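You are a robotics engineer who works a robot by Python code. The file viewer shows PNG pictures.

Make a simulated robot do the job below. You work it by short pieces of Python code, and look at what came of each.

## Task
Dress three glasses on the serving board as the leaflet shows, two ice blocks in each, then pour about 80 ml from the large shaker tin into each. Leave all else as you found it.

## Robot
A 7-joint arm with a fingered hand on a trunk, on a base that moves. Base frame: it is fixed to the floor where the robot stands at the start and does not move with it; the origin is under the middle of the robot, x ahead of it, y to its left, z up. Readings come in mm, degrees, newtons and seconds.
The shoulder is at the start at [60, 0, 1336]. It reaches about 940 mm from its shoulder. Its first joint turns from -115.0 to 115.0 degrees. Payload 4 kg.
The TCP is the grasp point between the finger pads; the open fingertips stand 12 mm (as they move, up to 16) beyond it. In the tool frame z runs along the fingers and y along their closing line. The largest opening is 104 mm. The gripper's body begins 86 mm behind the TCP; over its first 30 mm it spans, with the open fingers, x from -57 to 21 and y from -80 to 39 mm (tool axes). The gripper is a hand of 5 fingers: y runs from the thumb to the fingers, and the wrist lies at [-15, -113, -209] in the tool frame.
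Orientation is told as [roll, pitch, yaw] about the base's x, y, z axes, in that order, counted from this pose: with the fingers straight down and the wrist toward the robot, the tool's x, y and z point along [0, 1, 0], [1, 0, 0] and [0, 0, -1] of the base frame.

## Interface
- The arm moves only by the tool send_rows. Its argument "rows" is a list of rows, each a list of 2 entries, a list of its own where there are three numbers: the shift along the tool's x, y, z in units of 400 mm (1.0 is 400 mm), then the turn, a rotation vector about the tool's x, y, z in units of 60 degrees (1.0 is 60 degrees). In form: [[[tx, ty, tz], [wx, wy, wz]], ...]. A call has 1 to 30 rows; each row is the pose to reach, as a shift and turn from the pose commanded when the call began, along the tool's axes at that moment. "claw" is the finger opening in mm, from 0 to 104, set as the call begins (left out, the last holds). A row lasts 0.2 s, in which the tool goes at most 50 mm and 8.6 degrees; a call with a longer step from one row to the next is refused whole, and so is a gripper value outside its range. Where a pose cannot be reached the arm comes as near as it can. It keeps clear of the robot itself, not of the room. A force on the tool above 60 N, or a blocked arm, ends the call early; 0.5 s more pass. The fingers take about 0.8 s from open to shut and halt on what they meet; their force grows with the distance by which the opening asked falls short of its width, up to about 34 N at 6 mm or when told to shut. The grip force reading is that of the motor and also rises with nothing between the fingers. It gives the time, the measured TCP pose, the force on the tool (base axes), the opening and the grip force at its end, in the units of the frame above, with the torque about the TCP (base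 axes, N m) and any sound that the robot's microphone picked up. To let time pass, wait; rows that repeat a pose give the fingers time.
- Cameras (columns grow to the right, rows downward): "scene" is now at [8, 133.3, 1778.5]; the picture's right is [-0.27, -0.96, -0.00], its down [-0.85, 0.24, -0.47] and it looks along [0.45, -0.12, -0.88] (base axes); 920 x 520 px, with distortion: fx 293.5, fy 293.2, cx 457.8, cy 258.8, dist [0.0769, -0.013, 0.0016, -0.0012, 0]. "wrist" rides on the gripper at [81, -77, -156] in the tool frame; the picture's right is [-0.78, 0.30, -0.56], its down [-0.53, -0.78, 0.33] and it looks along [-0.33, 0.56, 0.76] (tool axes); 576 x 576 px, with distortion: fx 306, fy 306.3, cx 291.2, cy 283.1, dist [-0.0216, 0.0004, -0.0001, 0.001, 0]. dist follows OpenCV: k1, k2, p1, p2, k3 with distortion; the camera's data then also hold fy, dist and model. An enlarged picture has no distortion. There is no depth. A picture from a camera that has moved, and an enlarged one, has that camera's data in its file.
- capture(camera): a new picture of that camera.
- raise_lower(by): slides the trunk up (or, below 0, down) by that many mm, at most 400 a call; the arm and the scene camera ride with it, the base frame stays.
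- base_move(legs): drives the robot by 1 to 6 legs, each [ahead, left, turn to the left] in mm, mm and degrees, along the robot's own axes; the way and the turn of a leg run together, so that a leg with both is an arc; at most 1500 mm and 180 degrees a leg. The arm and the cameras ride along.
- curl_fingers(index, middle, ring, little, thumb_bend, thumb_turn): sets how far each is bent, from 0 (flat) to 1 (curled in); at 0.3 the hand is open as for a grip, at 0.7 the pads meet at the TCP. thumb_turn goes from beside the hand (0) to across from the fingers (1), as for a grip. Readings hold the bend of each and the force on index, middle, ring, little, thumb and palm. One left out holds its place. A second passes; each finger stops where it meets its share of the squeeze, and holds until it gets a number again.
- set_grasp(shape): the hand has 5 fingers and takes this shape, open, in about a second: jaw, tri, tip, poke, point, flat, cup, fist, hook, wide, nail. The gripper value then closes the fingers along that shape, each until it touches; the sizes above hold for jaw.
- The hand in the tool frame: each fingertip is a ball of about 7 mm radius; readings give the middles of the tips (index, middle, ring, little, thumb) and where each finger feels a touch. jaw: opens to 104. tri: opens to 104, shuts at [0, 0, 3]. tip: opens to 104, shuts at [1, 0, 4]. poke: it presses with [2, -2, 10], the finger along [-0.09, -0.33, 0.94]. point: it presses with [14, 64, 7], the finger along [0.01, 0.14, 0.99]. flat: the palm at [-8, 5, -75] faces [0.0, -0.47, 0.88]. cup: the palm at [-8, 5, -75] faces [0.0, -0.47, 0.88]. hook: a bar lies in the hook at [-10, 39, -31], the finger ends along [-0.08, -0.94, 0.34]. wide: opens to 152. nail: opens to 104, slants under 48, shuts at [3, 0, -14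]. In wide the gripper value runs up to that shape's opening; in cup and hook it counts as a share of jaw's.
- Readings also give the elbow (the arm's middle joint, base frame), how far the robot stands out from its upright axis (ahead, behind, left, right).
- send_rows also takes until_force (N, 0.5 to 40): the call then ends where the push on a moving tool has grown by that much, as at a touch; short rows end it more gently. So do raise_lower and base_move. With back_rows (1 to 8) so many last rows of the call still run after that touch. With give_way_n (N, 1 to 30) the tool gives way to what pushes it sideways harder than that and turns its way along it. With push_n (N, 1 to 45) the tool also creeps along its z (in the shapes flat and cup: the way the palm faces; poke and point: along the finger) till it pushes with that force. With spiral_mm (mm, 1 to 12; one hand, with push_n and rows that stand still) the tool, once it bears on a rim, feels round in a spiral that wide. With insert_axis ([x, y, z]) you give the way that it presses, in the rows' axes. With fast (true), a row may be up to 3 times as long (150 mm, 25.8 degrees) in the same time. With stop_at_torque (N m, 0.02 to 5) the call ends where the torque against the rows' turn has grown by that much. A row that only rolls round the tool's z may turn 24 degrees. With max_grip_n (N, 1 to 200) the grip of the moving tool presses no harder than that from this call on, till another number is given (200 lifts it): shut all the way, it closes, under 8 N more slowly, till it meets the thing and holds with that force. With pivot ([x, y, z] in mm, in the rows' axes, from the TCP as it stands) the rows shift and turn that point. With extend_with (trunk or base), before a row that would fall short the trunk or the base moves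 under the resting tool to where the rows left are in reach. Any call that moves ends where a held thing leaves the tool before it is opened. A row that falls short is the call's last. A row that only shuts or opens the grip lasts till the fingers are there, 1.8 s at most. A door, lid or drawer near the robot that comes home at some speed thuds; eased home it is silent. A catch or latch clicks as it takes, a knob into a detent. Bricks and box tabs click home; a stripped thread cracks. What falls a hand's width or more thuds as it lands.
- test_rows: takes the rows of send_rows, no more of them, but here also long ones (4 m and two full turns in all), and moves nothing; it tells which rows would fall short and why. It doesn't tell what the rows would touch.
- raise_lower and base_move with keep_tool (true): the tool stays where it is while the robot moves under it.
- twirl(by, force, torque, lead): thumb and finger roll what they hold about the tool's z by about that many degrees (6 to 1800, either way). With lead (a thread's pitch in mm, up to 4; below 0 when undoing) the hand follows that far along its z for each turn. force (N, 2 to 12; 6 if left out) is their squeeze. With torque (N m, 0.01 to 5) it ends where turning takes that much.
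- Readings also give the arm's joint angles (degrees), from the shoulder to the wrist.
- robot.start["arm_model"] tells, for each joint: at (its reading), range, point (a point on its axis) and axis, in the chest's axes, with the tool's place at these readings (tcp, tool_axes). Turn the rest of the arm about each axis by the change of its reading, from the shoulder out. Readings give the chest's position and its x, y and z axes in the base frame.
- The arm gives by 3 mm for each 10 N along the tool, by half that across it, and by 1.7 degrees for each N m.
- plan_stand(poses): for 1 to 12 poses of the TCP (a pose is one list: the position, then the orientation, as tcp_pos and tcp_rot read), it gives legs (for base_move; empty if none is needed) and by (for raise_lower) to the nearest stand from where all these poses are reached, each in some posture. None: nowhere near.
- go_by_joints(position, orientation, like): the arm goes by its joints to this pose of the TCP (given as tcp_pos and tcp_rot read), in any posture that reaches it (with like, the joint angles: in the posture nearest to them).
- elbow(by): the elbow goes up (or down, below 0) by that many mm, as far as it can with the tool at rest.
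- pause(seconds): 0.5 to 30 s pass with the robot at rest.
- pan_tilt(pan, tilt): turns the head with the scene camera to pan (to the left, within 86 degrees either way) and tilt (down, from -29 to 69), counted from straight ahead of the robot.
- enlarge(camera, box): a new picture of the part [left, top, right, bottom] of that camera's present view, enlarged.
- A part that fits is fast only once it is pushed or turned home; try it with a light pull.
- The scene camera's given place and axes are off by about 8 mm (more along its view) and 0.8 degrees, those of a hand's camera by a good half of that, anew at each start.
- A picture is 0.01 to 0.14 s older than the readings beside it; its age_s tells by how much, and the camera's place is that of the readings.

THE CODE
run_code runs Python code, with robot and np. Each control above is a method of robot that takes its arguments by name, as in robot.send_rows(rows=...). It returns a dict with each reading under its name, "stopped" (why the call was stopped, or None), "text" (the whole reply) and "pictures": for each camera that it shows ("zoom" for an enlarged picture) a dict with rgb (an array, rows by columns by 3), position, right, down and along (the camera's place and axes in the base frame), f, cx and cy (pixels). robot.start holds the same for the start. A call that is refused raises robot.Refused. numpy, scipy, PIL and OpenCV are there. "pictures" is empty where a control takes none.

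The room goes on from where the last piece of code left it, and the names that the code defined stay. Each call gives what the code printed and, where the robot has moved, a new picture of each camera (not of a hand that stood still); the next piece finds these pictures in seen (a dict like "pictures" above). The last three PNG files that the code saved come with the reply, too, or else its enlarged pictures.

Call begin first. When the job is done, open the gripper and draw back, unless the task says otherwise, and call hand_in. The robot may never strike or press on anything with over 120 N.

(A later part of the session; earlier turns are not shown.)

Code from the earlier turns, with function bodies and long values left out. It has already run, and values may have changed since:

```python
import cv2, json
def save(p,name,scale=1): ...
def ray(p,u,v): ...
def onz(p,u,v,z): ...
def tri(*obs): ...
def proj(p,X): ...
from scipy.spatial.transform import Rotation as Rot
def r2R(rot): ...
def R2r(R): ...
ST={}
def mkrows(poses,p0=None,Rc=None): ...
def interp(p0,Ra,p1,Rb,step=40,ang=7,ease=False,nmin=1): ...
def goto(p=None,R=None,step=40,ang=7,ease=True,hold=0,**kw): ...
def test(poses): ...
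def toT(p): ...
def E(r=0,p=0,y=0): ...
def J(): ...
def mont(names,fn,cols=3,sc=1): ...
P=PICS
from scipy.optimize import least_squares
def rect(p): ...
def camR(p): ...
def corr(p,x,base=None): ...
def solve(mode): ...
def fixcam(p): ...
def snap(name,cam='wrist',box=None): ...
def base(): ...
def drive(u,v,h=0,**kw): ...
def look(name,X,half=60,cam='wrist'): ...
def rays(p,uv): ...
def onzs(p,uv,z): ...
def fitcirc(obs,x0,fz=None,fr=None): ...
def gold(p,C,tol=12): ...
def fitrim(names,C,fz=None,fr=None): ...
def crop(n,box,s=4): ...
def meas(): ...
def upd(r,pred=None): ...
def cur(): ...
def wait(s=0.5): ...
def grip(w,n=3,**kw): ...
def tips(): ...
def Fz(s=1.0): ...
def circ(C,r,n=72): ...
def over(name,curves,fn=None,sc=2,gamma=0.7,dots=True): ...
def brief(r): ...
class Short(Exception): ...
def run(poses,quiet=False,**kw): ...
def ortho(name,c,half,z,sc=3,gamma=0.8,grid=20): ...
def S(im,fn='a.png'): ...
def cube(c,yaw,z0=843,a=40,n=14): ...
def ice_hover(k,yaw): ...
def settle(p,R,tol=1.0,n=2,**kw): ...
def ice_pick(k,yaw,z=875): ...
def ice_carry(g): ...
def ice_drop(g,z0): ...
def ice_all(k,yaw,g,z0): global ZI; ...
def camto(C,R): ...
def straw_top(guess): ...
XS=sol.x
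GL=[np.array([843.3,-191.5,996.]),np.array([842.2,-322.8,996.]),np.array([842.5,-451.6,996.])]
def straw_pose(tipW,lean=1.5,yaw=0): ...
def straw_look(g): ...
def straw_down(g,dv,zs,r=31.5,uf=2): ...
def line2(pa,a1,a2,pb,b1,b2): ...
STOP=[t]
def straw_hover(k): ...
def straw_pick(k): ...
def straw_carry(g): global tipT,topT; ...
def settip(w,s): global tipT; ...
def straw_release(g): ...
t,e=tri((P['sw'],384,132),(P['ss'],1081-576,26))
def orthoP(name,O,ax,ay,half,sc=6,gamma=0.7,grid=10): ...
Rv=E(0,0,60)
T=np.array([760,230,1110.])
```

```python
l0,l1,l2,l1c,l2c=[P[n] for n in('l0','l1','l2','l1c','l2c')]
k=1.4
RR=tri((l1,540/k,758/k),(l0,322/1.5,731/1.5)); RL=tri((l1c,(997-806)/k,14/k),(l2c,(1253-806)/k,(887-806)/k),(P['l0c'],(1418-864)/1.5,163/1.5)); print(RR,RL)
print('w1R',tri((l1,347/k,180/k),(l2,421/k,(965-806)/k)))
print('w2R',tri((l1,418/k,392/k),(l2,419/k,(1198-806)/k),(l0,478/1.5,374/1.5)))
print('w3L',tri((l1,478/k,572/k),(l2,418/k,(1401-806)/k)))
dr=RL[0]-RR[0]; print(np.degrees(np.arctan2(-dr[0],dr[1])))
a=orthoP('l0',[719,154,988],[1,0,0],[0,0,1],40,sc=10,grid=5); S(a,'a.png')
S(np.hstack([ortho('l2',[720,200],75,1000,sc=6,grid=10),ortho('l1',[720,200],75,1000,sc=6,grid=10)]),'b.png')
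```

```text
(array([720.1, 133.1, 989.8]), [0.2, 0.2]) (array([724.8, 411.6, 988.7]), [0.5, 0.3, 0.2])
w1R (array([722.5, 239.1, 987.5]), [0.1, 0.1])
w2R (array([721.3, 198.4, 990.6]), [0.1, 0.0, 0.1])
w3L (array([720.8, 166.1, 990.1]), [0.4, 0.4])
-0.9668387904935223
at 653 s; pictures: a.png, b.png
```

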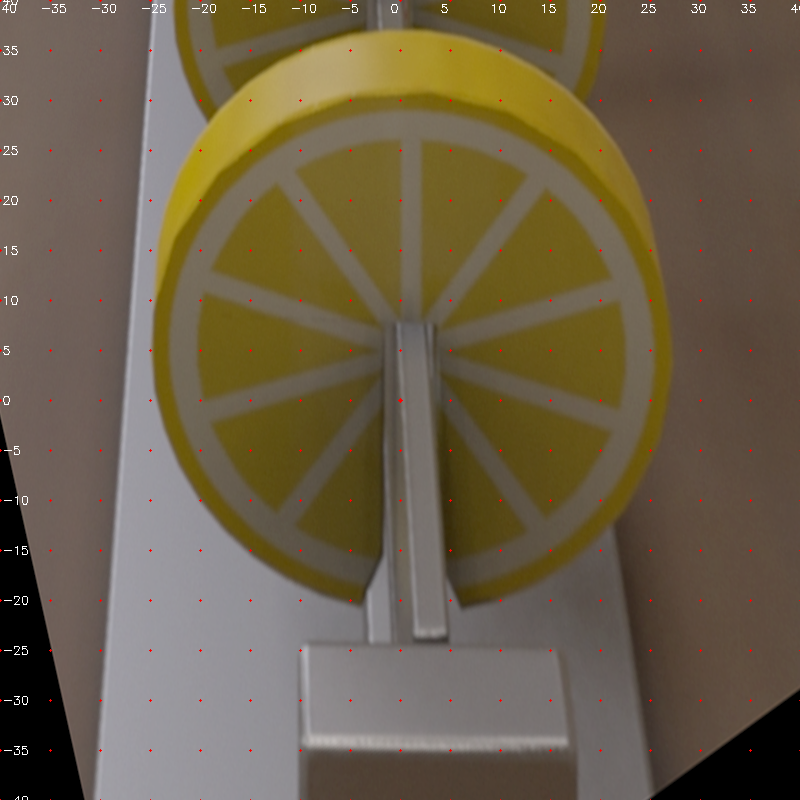

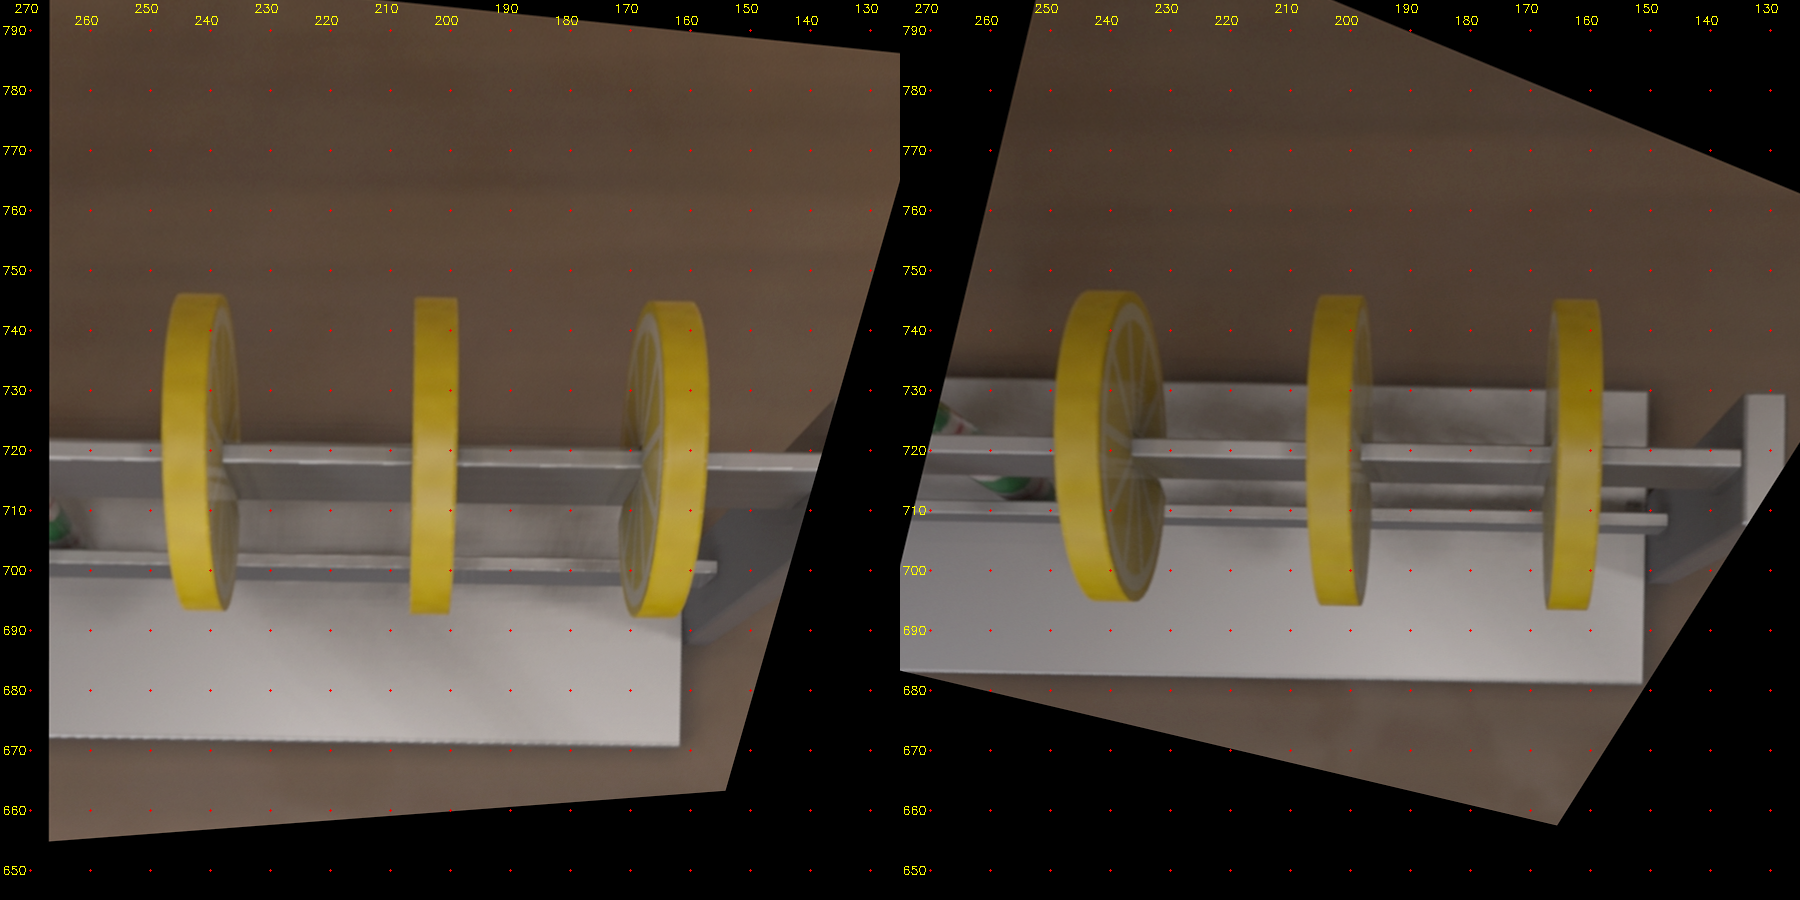

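```python
goto([700,100,1250],E(0,0,50),quiet=True)
r=upd(robot.pan_tilt(pan=0,tilt=45)); sp=snap('_s','scene'); print(sp['position'])
grip(7,n=4)
# hand poses: camera looks along tool -x, then along tool +y
def handview(name,pos,axis):
    v=np.array(pos,float)-sp['position']; v/=np.linalg.norm(v)
    left=np.cross([0,0,1],v); left/=np.linalg.norm(left); down=np.cross(left,v)
    if down[2]>0: down=-down
    if axis=='x': R=np.stack([-v,np.cross(down,-v),down],1)
    else: R=np.stack([np.cross(v,down),v,down],1)
    return R
pos=np.array([600,120,1300.]); Rx=handview('hx',pos,'x'); print(R2r(Rx),test([(pos,Rx)]).split('\n')[0])
Ry=handview('hy',pos,'y'); print(R2r(Ry),test([(pos,Ry)]).split('\n')[0])
```

```text
[ 179.47023098   92.08472291 1789.4       ]
pos [ 700.3  100.9 1249. ] rot [ 0.1 -0.3 50.1] F [-0.   0.2  0.4] w 7.8 ff 0.0  ['mean force: [0.09, -0.16, 0.22]']
   tips [[8.8, 9.4, 4.0], [-8.9, 11.1, 4.1], [-24.7, -6.9, -54.6], [-37.7, -7.7, -61.8], [0.9, -10.9, 3.3]] ff [0.0, 0.0, 0.0, 0.0, 0.0, 0.0]
[49.26604481  0.         93.79779173] every row is in reach
[ 0.         49.26604481  3.79779173] every row is in reach
at 658 s; pictures: scene, wrist
```

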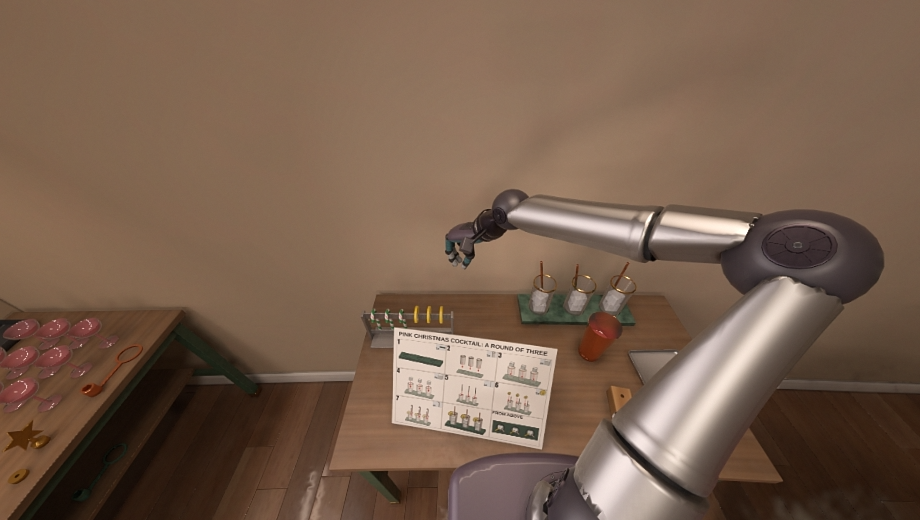

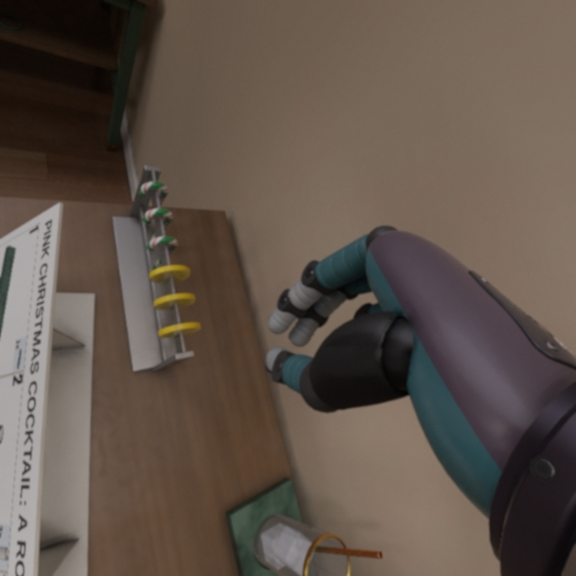

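```python
goto(pos,Rx); J(); wait(); p,R=cur(); look('hx',p+R@[0,-10,-70],110,'scene'); P['hx']=corr(P['hx'],XS)
a=orthoP('hx',p+R@[-10,0,-60],R[:,1],-R[:,2],(110,85),sc=4,grid=10)
goto(pos,Ry); J(); wait(); p,R=cur(); look('hy',p+R@[0,-10,-70],110,'scene'); P['hy']=corr(P['hy'],XS)
b=orthoP('hy',p+R@[0,0,-60],-R[:,0],-R[:,2],(110,85),sc=4,grid=10)
S(np.hstack([a,b]))
```

```text
pos [ 599.6  120.  1299.8] rot [49.3  0.1 93.6] F [0.9 0.3 0.4] w 7.9 ff 0.2  
joints [27.3, 73.1, 83.5, 68.8, -13.8, 96.7, -31.2] elbow [ 508. -213. 1428.] trunk [-904.0, 86.0]
pos [ 600.2  119.9 1299.6] rot [-0.1 49.4  3.7] F [ 0.  -0.1  1.3] w 7.9 ff 0.0  
joints [15.6, 40.8, 57.8, 78.3, -26.7, 89.0, 37.7] elbow [ 431. -121. 1589.] trunk [-904.0, 86.0]
at 667 s; pictures: scene, wrist, a.png
```

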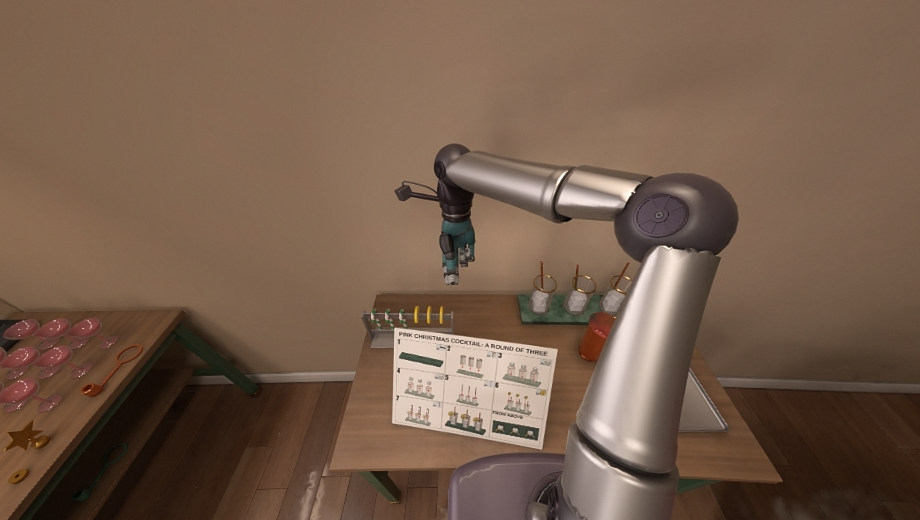

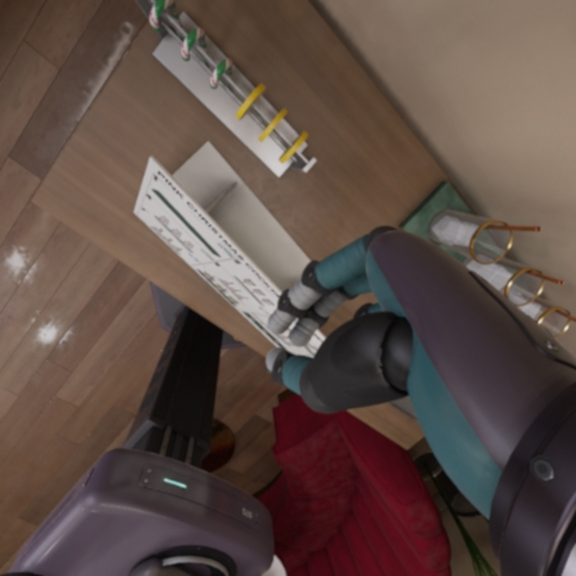

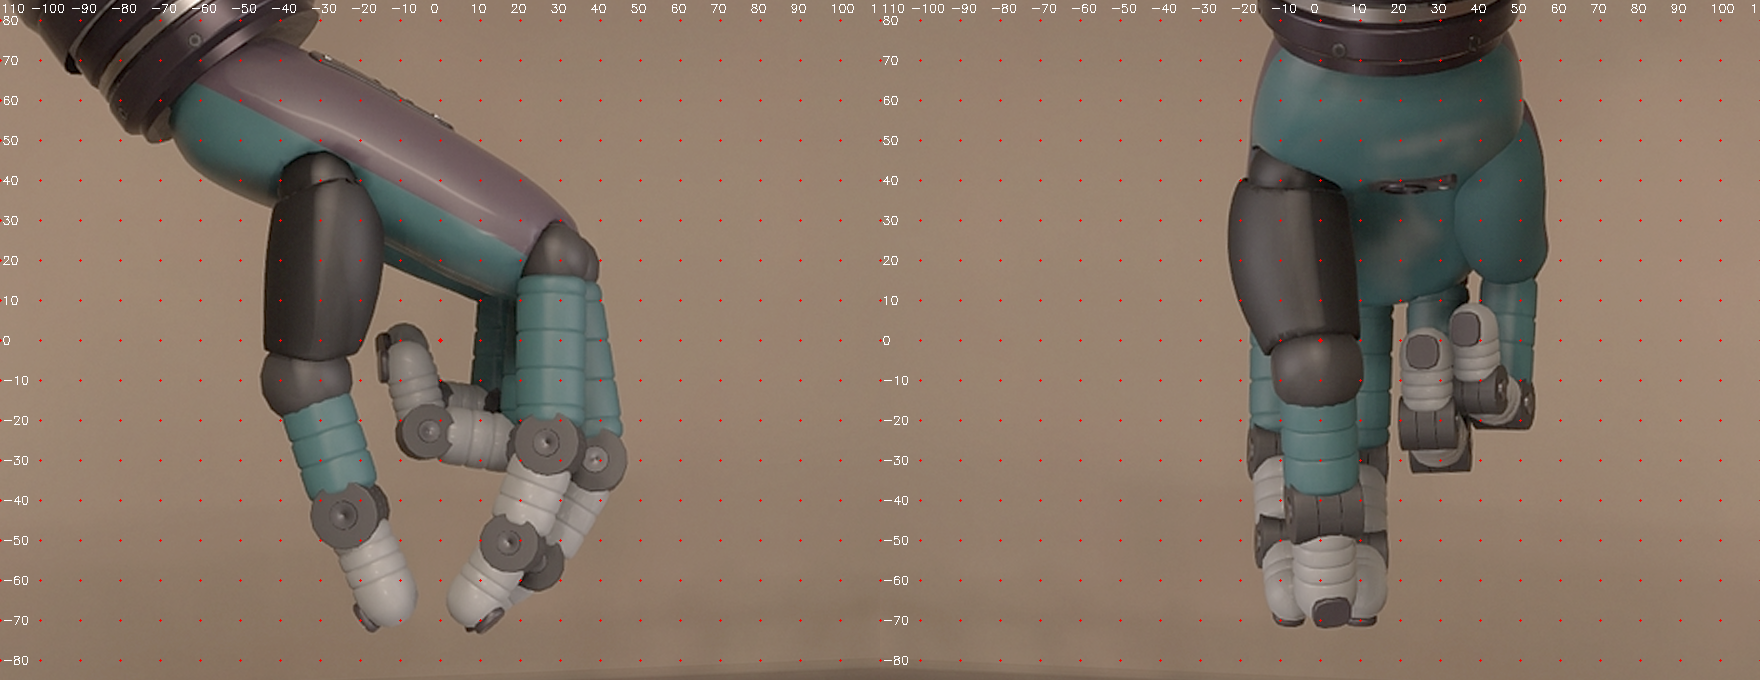

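```python
goto([700,60,1230],E(0,0,60),quiet=True)
upd(robot.pan_tilt(pan=-10,tilt=52))
drive(150,-130)
def Ty(a): return Rot.from_euler('y',a,degrees=True).as_matrix()
def Tx(a): return Rot.from_euler('x',a,degrees=True).as_matrix()
def Tz(a): return Rot.from_euler('z',a,degrees=True).as_matrix()
LEM=[np.array([722.0,242.6,986.8]),np.array([721.3,202.3,986.8]),np.array([720.7,162.4,986.8])]
RLp=E(0,0,89)@Ty(-8)
def wheel(C,n,down):
    n=np.array(n,float); down=np.array(down,float); s=np.cross(n,down); a=np.linspace(0.2,2*np.pi-0.2,50)[:,None]
    ring=26.4*(np.cos(a)*down+np.sin(a)*s); t=np.linspace(-3,21,10)[:,None]
    slot=np.vstack([t*down+s*(2.5+0.04*(t+3)),t*down-s*(2.5+0.04*(t+3))])
    f=np.vstack([ring,slot]); return np.vstack([C+f+3.6*n,C+f-3.6*n])
def lem_hover(k):
    T=LEM[k]-21.5*RLp[:,2]
    goto(T+[0,0,90],RLp,claw=15,quiet=True); goto(T+[0,0,28],RLp,quiet=True); settle(T+[0,0,28],RLp,tol=.7); J(); wait(); print(cur()[0],ST['fingertips'])
    look('lh',LEM[k]+[0,0,15],55)
    return over('lh',[wheel(LEM[k],RLp[:,1],[0,0,-1]),tips()[[0,1,4]]],sc=2)
S(lem_hover(2))
```

```text
pos [ 703.2   -7.2 1231.2] rot [ 0.2 -0.1 59.7] F [-0.1  0.6  0. ] w 7.9 ff 0.0  
base (array([ 150.9, -127.8]), 0.4)
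joints [18.0, 80.3, 65.1, 83.2, -55.8, 32.1, -45.2] elbow [ 539. -233. 1383.] trunk [-904.0, 86.0]
[ 717.93029175  162.29134352 1035.44168193] [[8.9, 13.8, 3.5], [-9.3, 15.1, 4.2], [-24.7, -6.9, -54.6], [-37.7, -7.7, -61.8], [0.7, -14.9, 2.4]]
at 678 s; pictures: scene, wrist, a.png
```

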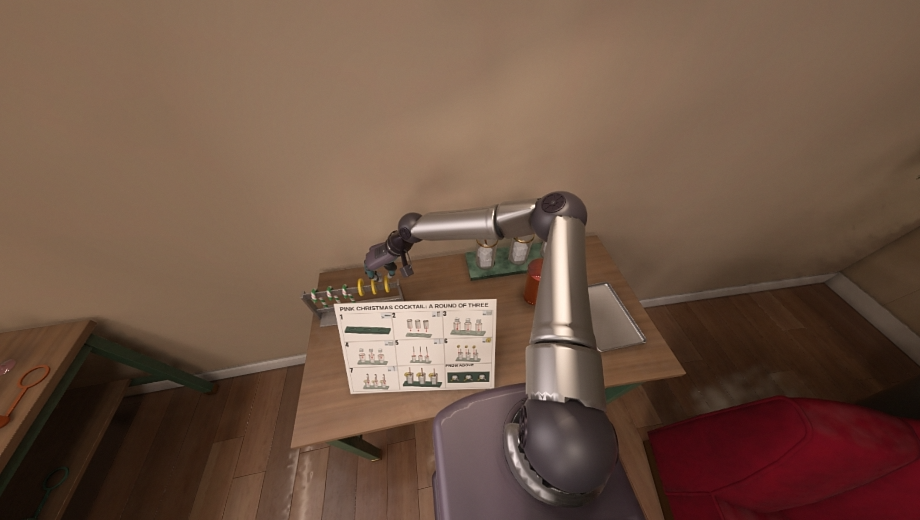

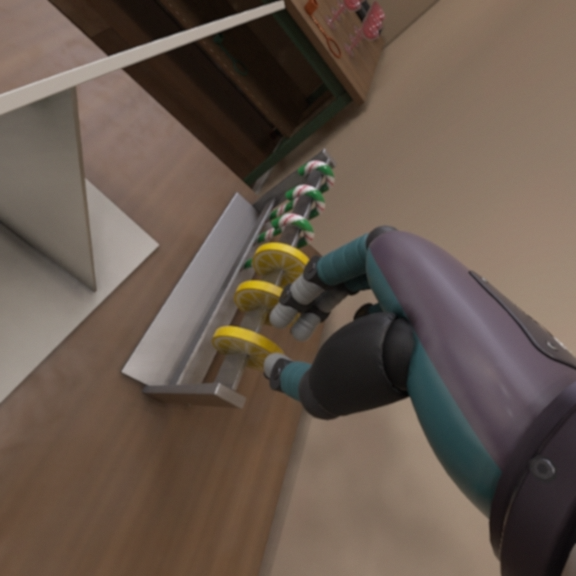

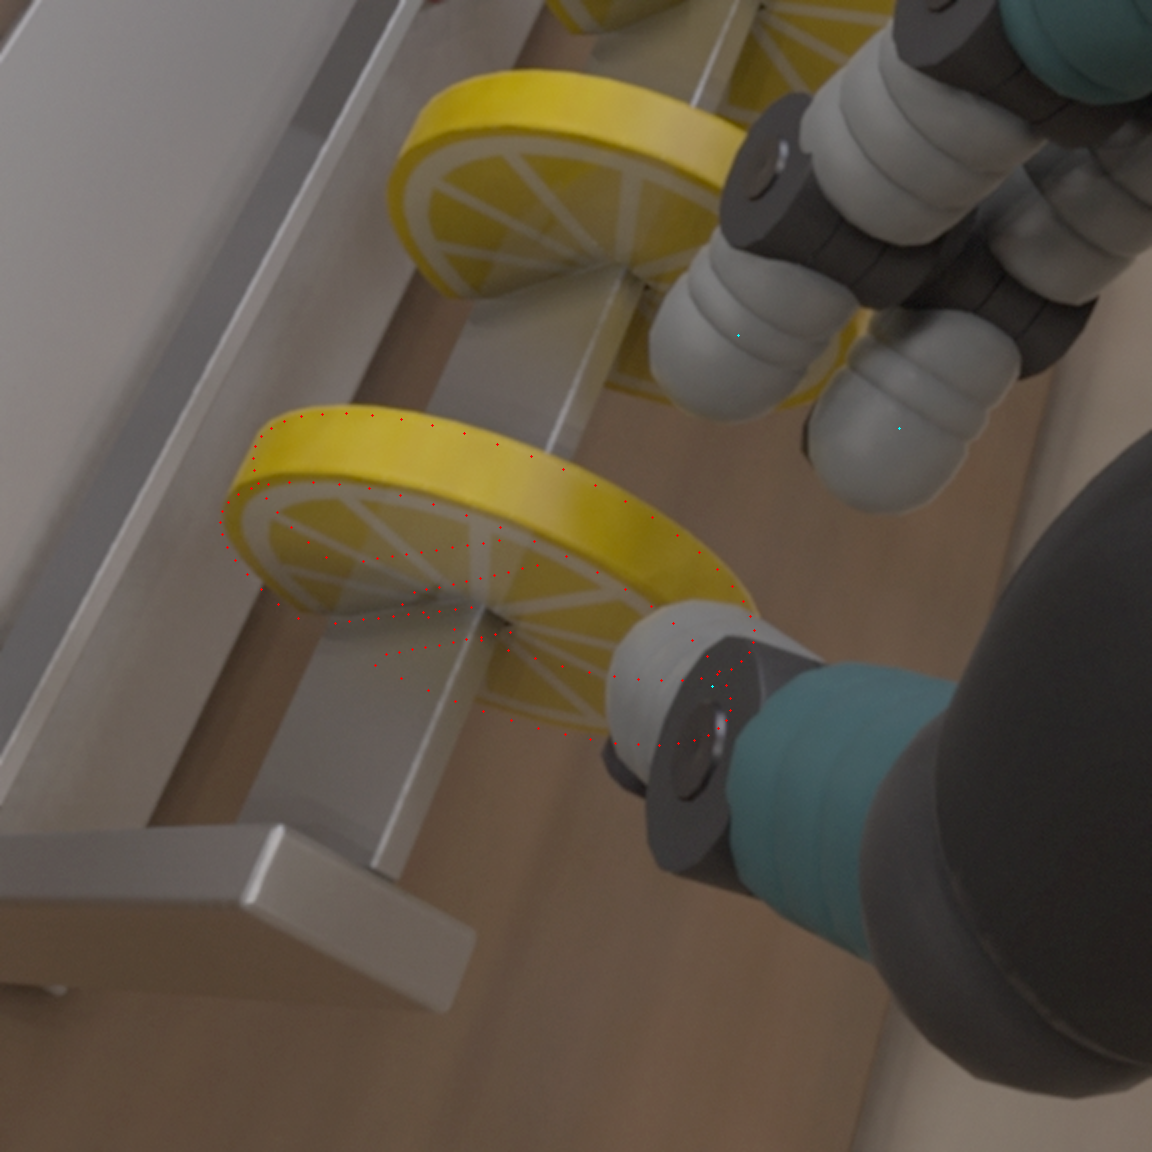

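```python
def lem_pick(k,dv=0.8):
    T=LEM[k]+[0,dv,0]-21.5*RLp[:,2]
    r=goto(T,RLp,step=10,until_force=2,hold=1); assert not r['stopped']; settle(T,RLp,tol=.7)
    r=grip(0,n=6,max_grip_n=7); assert not r['stopped']
    p,R=cur(); global WC
    ft=np.array(ST['fingertips']); WC=R.T@(LEM[k]-p); WC[1]=((ft[0,1]+ft[1,1])/2+ft[4,1])/2+0.3
    print('WC',WC)
    r=goto(p+[0,0,45],step=8,until_force=3); assert not r['stopped']
    goto(p+[30,-10,90],quiet=True); wait(); print(ST['finger forces'],ST['fingertips'])
    return lem_look()
WD=Ty(8)@np.array([0,0,1.]); WN=np.array([0,1.,0])
def lem_look(extra=[]):
    p,R=cur(); C=p+R@WC; look('lw',C,42); look('ls',C,45,'scene'); P['ls']=corr(P['ls'],XS)
    w=[wheel(C,R@WN,R@WD)]+extra
    a=over('lw',w,sc=1.5); b=over('ls',w,sc=1)
    return np.hstack([a,np.vstack([b,np.zeros((a.shape[0]-518,920,3),np.uint8)])])
S(lem_pick(2))
```

```text
pos [ 717.2  163.7 1007.4] rot [-8.  0. 89.] F [ 0.1 -0.3  0.3] w 15.6 ff 0.1  
pos [ 717.6  163.9 1008.4] rot [-8.   0.1 88.9] F [ 0.5 -0.4  0.5] w 5.0 ff 7.2  ['mean force: [0.12, 0.06, 0.09]', 'touch: [[7.7, 3.9, 3.1], [-8.8, 3.6, 2.0], -, -, [-0.1, -3.3, 3.9]]']
   tips [[7.3, 8.6, 4.0], [-8.6, 9.5, 4.2], [-24.7, -7.6, -62.7], [-36.1, -7.0, -68.9], [0.1, -8.9, 3.2]] ff [3.1, 3.0, 0.0, 0.0, 6.1, 0.0]
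WC [-0.0623229  0.375     21.7987999]
pos [ 717.7  163.9 1053.8] rot [-8.   0.  89.1] F [-0.2  1.2  0.5] w 2.5 ff 6.9  ['touch: [[8.9, 3.7, 3.9], [-9.4, 3.2, 4.5], -, -, [0.6, -3.7, 3.3]]']
[2.8, 2.9, 0.1, 0.0, 5.7, 0.0] [[8.9, 10.3, 4.0], [-8.6, 9.5, 4.2], [-25.3, -3.5, -64.7], [-37.4, -5.6, -70.0], [0.1, -8.9, 3.2]]
at 687 s; pictures: scene, wrist, a.png
```

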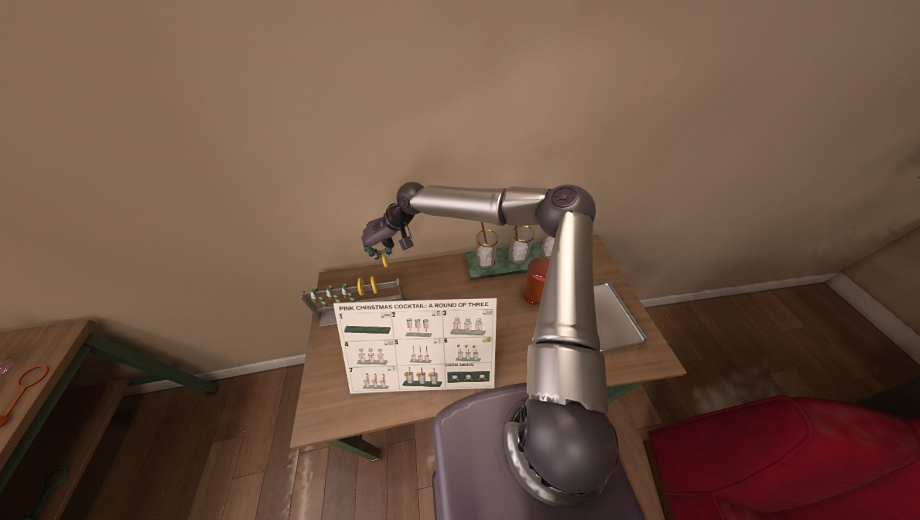

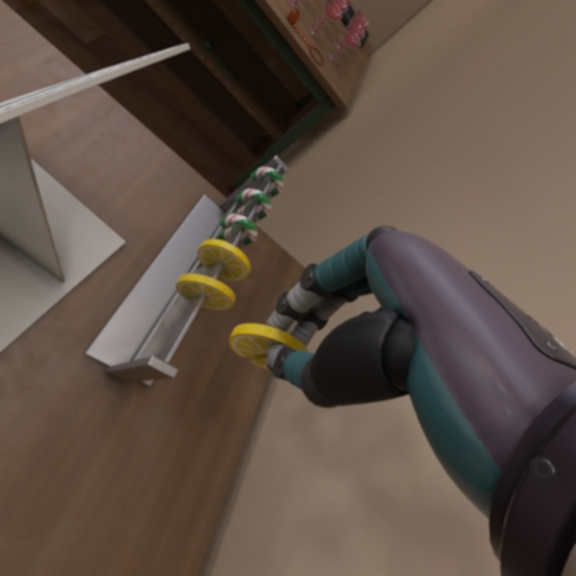

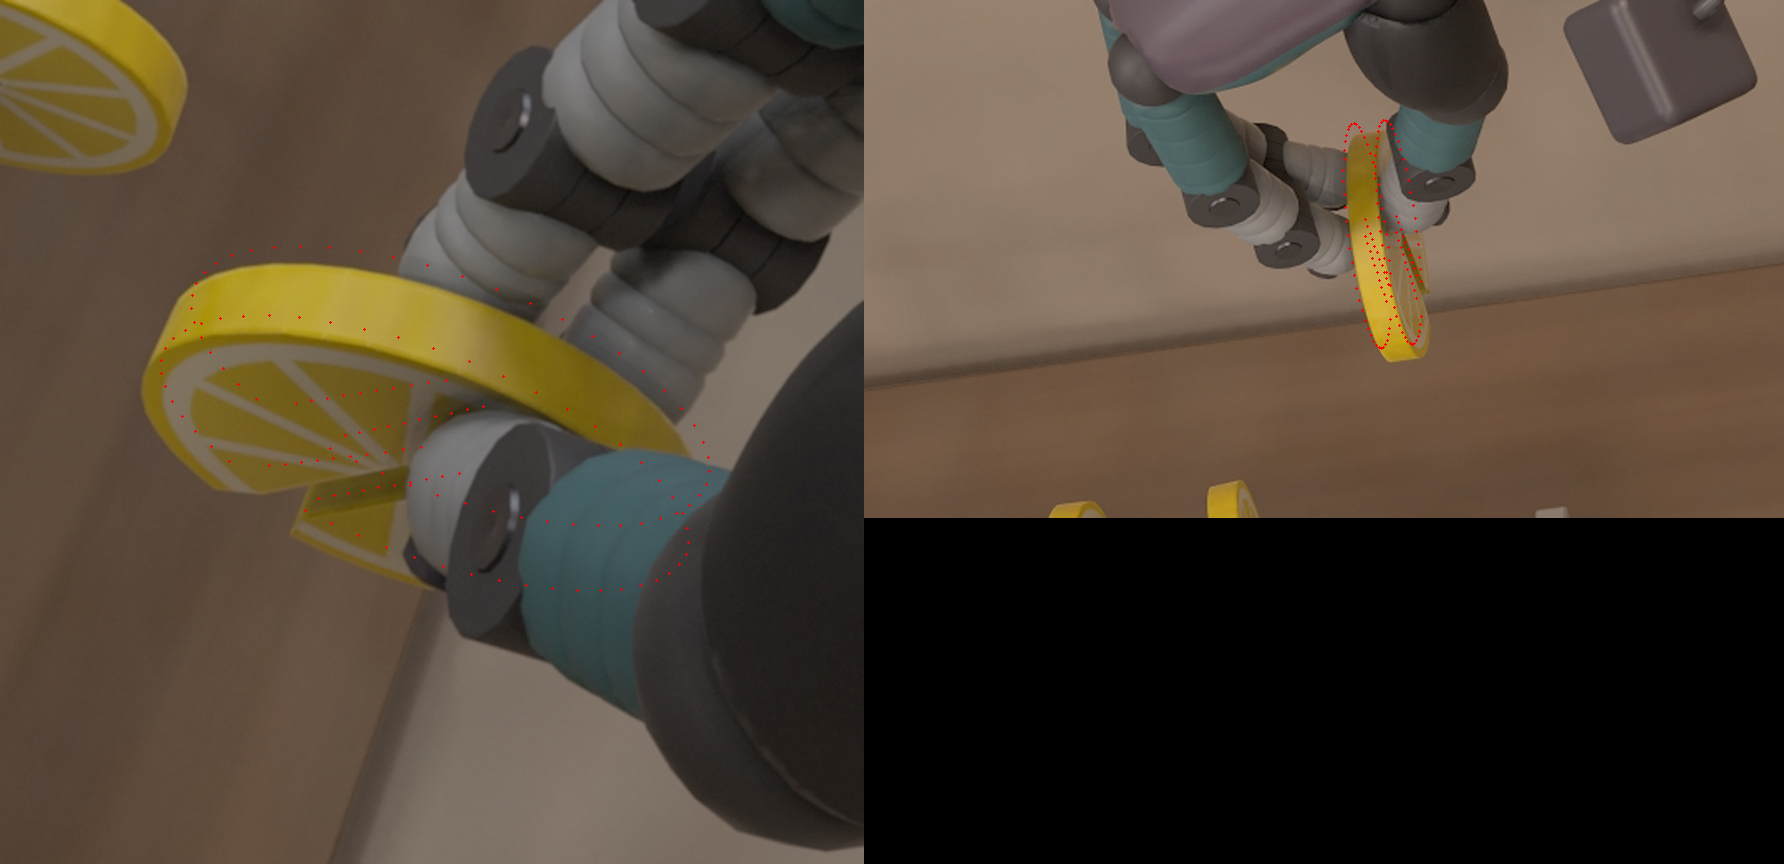

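```python
def curve_dist(uvc,pts):
    pts=np.array(pts,float); A=uvc[:-1];B=uvc[1:];D=B-A
    t=np.clip(((pts[:,None]-A)*D).sum(-1)/(D*D).sum(-1),0,1); Q=A+t[...,None]*D; dd=pts[:,None]-Q
    d=np.linalg.norm(dd,axis=-1); i=d.argmin(1); k=np.arange(len(pts))
    sg=np.sign(D[i,0]*dd[k,i,1]-D[i,1]*dd[k,i,0]); return d[k,i]*sg
def fitwheel(name,near,far,cA,cB,sc=1.5,chA=None,chB=None):
    global WC,WD,WN
    pc=P[name]; p,R=pc['tcp']; W0=np.array([0,0.,22.]); D0=Ty(8)@np.array([0,0,1.])
    f=lambda q:(np.array(q,float)+0.5)/sc-0.5
    def model(x):
        Rr=Rot.from_rotvec(x[3:6],degrees=True).as_matrix(); return W0+x[:3],Rr@np.array([0,1.,0]),Rr@D0
    def res(x):
        C,n,d=model(x); s=np.cross(n,d); a=np.linspace(0,2*np.pi,200)[:,None]; rad=x[6]
        ring=rad*(np.cos(a)*d+np.sin(a)*s); W=lambda X: proj(pc,p+np.atleast_2d(X)@R.T)
        o=[curve_dist(W(C+ring-3.55*n),f(near)),curve_dist(W(C+ring+3.55*n),f(far))]
        h=np.sqrt(rad**2-25)
        o.append(W(C-3.55*n+h*d+5.0*s)[0]-f(cA)); o.append(W(C-3.55*n+h*d-5.0*s)[0]-f(cB))
        if chA: o.append(W(C-3.55*n+21*d+3.2*s)[0]-f(chA)); o.append(W(C-3.55*n+21*d-3.2*s)[0]-f(chB))
        # pinch line stays on the wheel's mid plane
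        o.append([(n@(np.array([0,0.2,3.5])-C))/0.7,(rad-26.2)/0.3,x[0]/1.5,x[2]/1.5]); o.append(x[3:6]/5)
        return np.concatenate([np.ravel(q) for q in o])
    s=least_squares(res,np.array([0,0,0,0,0,0,26.2]),loss='soft_l1'); WC,WN,WD=model(s.x); print('x',s.x.round(2),'rms',np.sqrt(np.mean(s.fun**2)).round(2),'mouth',(WC+26*WD).round(1))
fitwheel('lw',[(141,392),(160,350),(205,336),(260,333),(340,342),(420,362),(500,392),(160,441),(350,565),(430,590)],[(190,288),(230,268),(290,263),(380,276),(470,303),(560,342),(640,398),(690,448)],(212,488),(289,533),chA=(255,493),chB=(305,515))
S(lem_look())
```

```text
x [-0.   -1.51  1.49  1.46 -0.62 -0.18 26.82] rms 1.28 mouth [ 3.3 -2.2 49.3]
at 687 s; pictures: a.png
```

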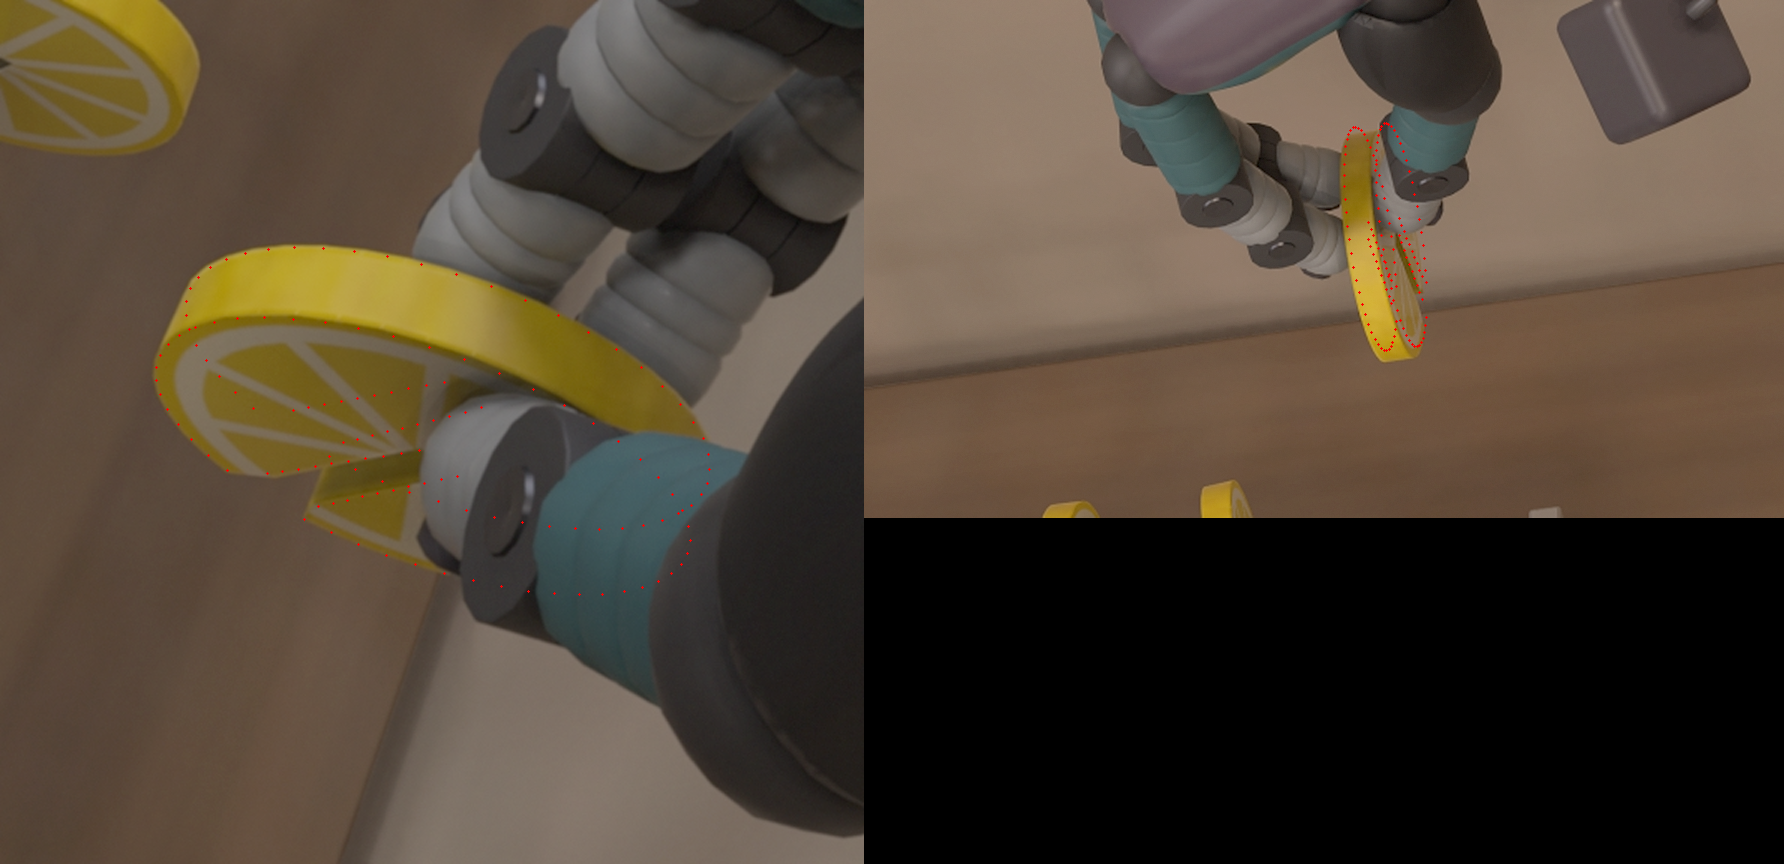

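```python
def lem_pose(g,h,ang=45,dr=0):
    rh=np.array([-np.cos(np.radians(ang)),np.sin(np.radians(ang)),0]); n=np.array([rh[1],-rh[0],0])
    A=np.stack([np.cross(n,[0,0,-1]),n,[0,0,-1]],1); B=np.stack([np.cross(WN,WD),WN,WD],1)
    R=A@B.T; C=np.array([GL[g][0],GL[g][1],994.5+h])+(37.2+dr)*rh
    return C-R@WC,R
def lem_over(g,h=36):
    T,Rn=lem_pose(g,h); print(T.round(1),R2r(Rn).round(1))
    p,R=cur(); goto([770,p[1]-40,1140],quiet=True); goto([775,T[1]+10,1140],Rn,quiet=True); goto(T+[0,0,50],Rn,quiet=True)
    r=goto(T,Rn,step=15,until_force=2,quiet=True); settle(T,Rn,tol=.7); J(); wait(); print(cur()[0],ST['finger forces'])
    look('lr',GL[g]+[-10,10,10],75)
    print(fitrim(['lr'],[*GL[g],37.7],fz=996,fr=37.6))
    S(over('lr',[wheel(cur()[0]+cur()[1]@WC,cur()[1]@WN,cur()[1]@WD),circ(GL[g],37.6)],sc=2),'a.png')
lem_over(2)
```

```text
[ 814.7 -422.5 1053.8] [-7.4 -1.5 45. ]
joints [60.9, 87.3, 73.6, 51.4, -43.8, 55.0, -71.9] elbow [ 384. -429. 1326.] trunk [-900.0, 90.0]
[ 814.4683154  -422.6749063  1053.82030536] [2.9, 3.2, 0.0, 0.0, 6.2, 0.1]
(array([ 845. , -453.7,  996. ,   37.6]), 2.69, 1)
at 698 s; pictures: scene, wrist, a.png
```

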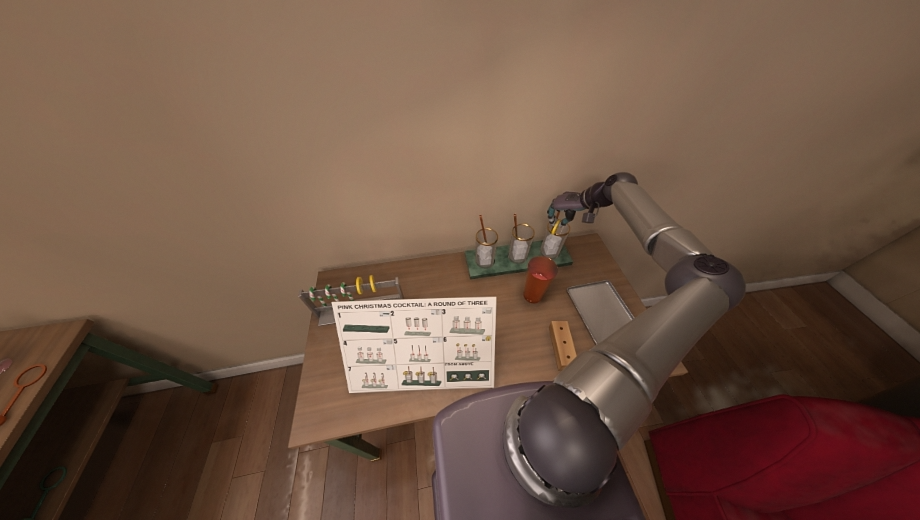

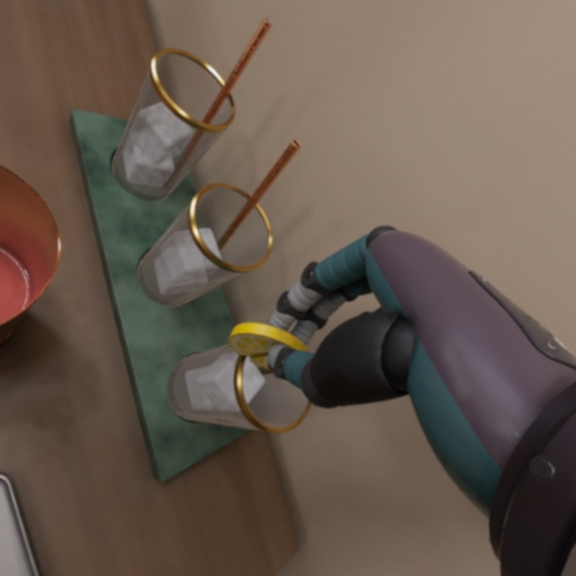

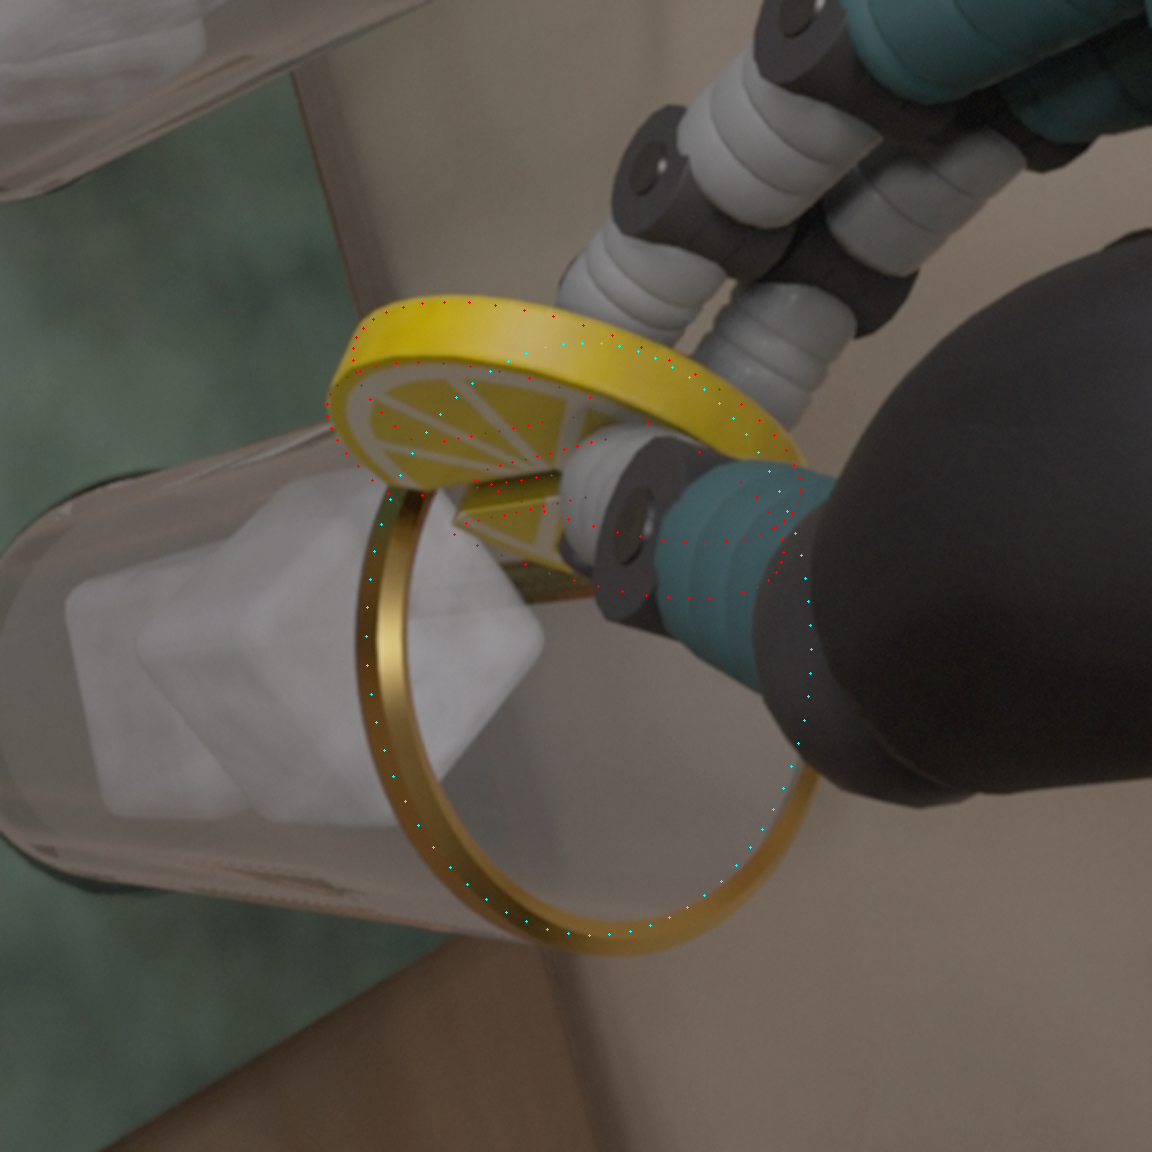

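```python
pts=np.array([(411,500),(392,600),(395,700),(425,800),(470,872),(540,922),(620,938),(700,918),(770,855),(808,780)])/2
for z in (996,998,1000): print(fitcirc([(P['lr'],pts)],[*GL[2],37.5],fz=z))
# rim top height from several views, using the top face's inner edge
print(fitcirc([(P['lr'],np.array([(422,510),(407,600),(410,700),(438,790),(482,860),(545,908),(620,921),(700,900),(765,835)])/2)],[*GL[2],35.7],fr=35.7))
for g in range(3): print(fitrim([f't{g}'],[*GL[g][:2],996,37.7],fz=998))
```

```text
(array([ 845.9, -453.3,  996. ,   38.1]), 0.17)
(array([ 844.3, -452.9,  998. ,   37.7]), 0.17)
(array([ 842.7, -452.4, 1000. ,   37.3]), 0.17)
(array([ 844.8, -453.2,  997. ,   35.7]), 0.22)
(array([ 842.9, -191.1,  998. ,   37.5]), 1.03, 1)
(array([ 841.8, -322.6,  998. ,   37.3]), 0.98, 1)
(array([ 842.3, -451.2,  998. ,   37.3]), 1.03, 1)
at 698 s; pictures: none, as the robot has not moved
```

```python
for G in GL: G[2]=998
GL[2][:2]=[843.8,-452.6]
def lem_check(g,h,dr=0):
    T,Rn=lem_pose(g,h,dr=dr); r=goto(T,Rn,step=6,until_force=1.5,hold=1); wait(); print(ST['finger forces'],Fz(.5)[0])
    C=GL[g]+37.3*np.array([-.707,.707,0]); look('lr',C+[0,0,5],32); look('ls',C,40,'scene'); P['ls']=corr(P['ls'],XS)
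    w=[wheel(cur()[0]+cur()[1]@WC,cur()[1]@WN,cur()[1]@WD),circ(GL[g],37.5,200)]
    a=over('lr',w,sc=1.5); b=over('ls',w,sc=1); S(np.hstack([a,np.vstack([b,np.zeros((a.shape[0]-518,920,3),np.uint8)])]))
lem_check(2,30)
```

```text
pos [ 816.1 -423.  1047.5] rot [-7.3 -1.4 45. ] F [-0.2  0.5  0.3] w 4.0 ff 6.8  ['touch: [[9.0, 4.4, 4.7], [-8.3, 3.0, 3.8], -, -, [-0.1, -2.8, 2.5]]']
[3.0, 2.9, 0.1, 0.0, 6.0, 0.0] [-0.29 -0.06 -0.45]
at 700 s; pictures: scene, wrist, a.png
```

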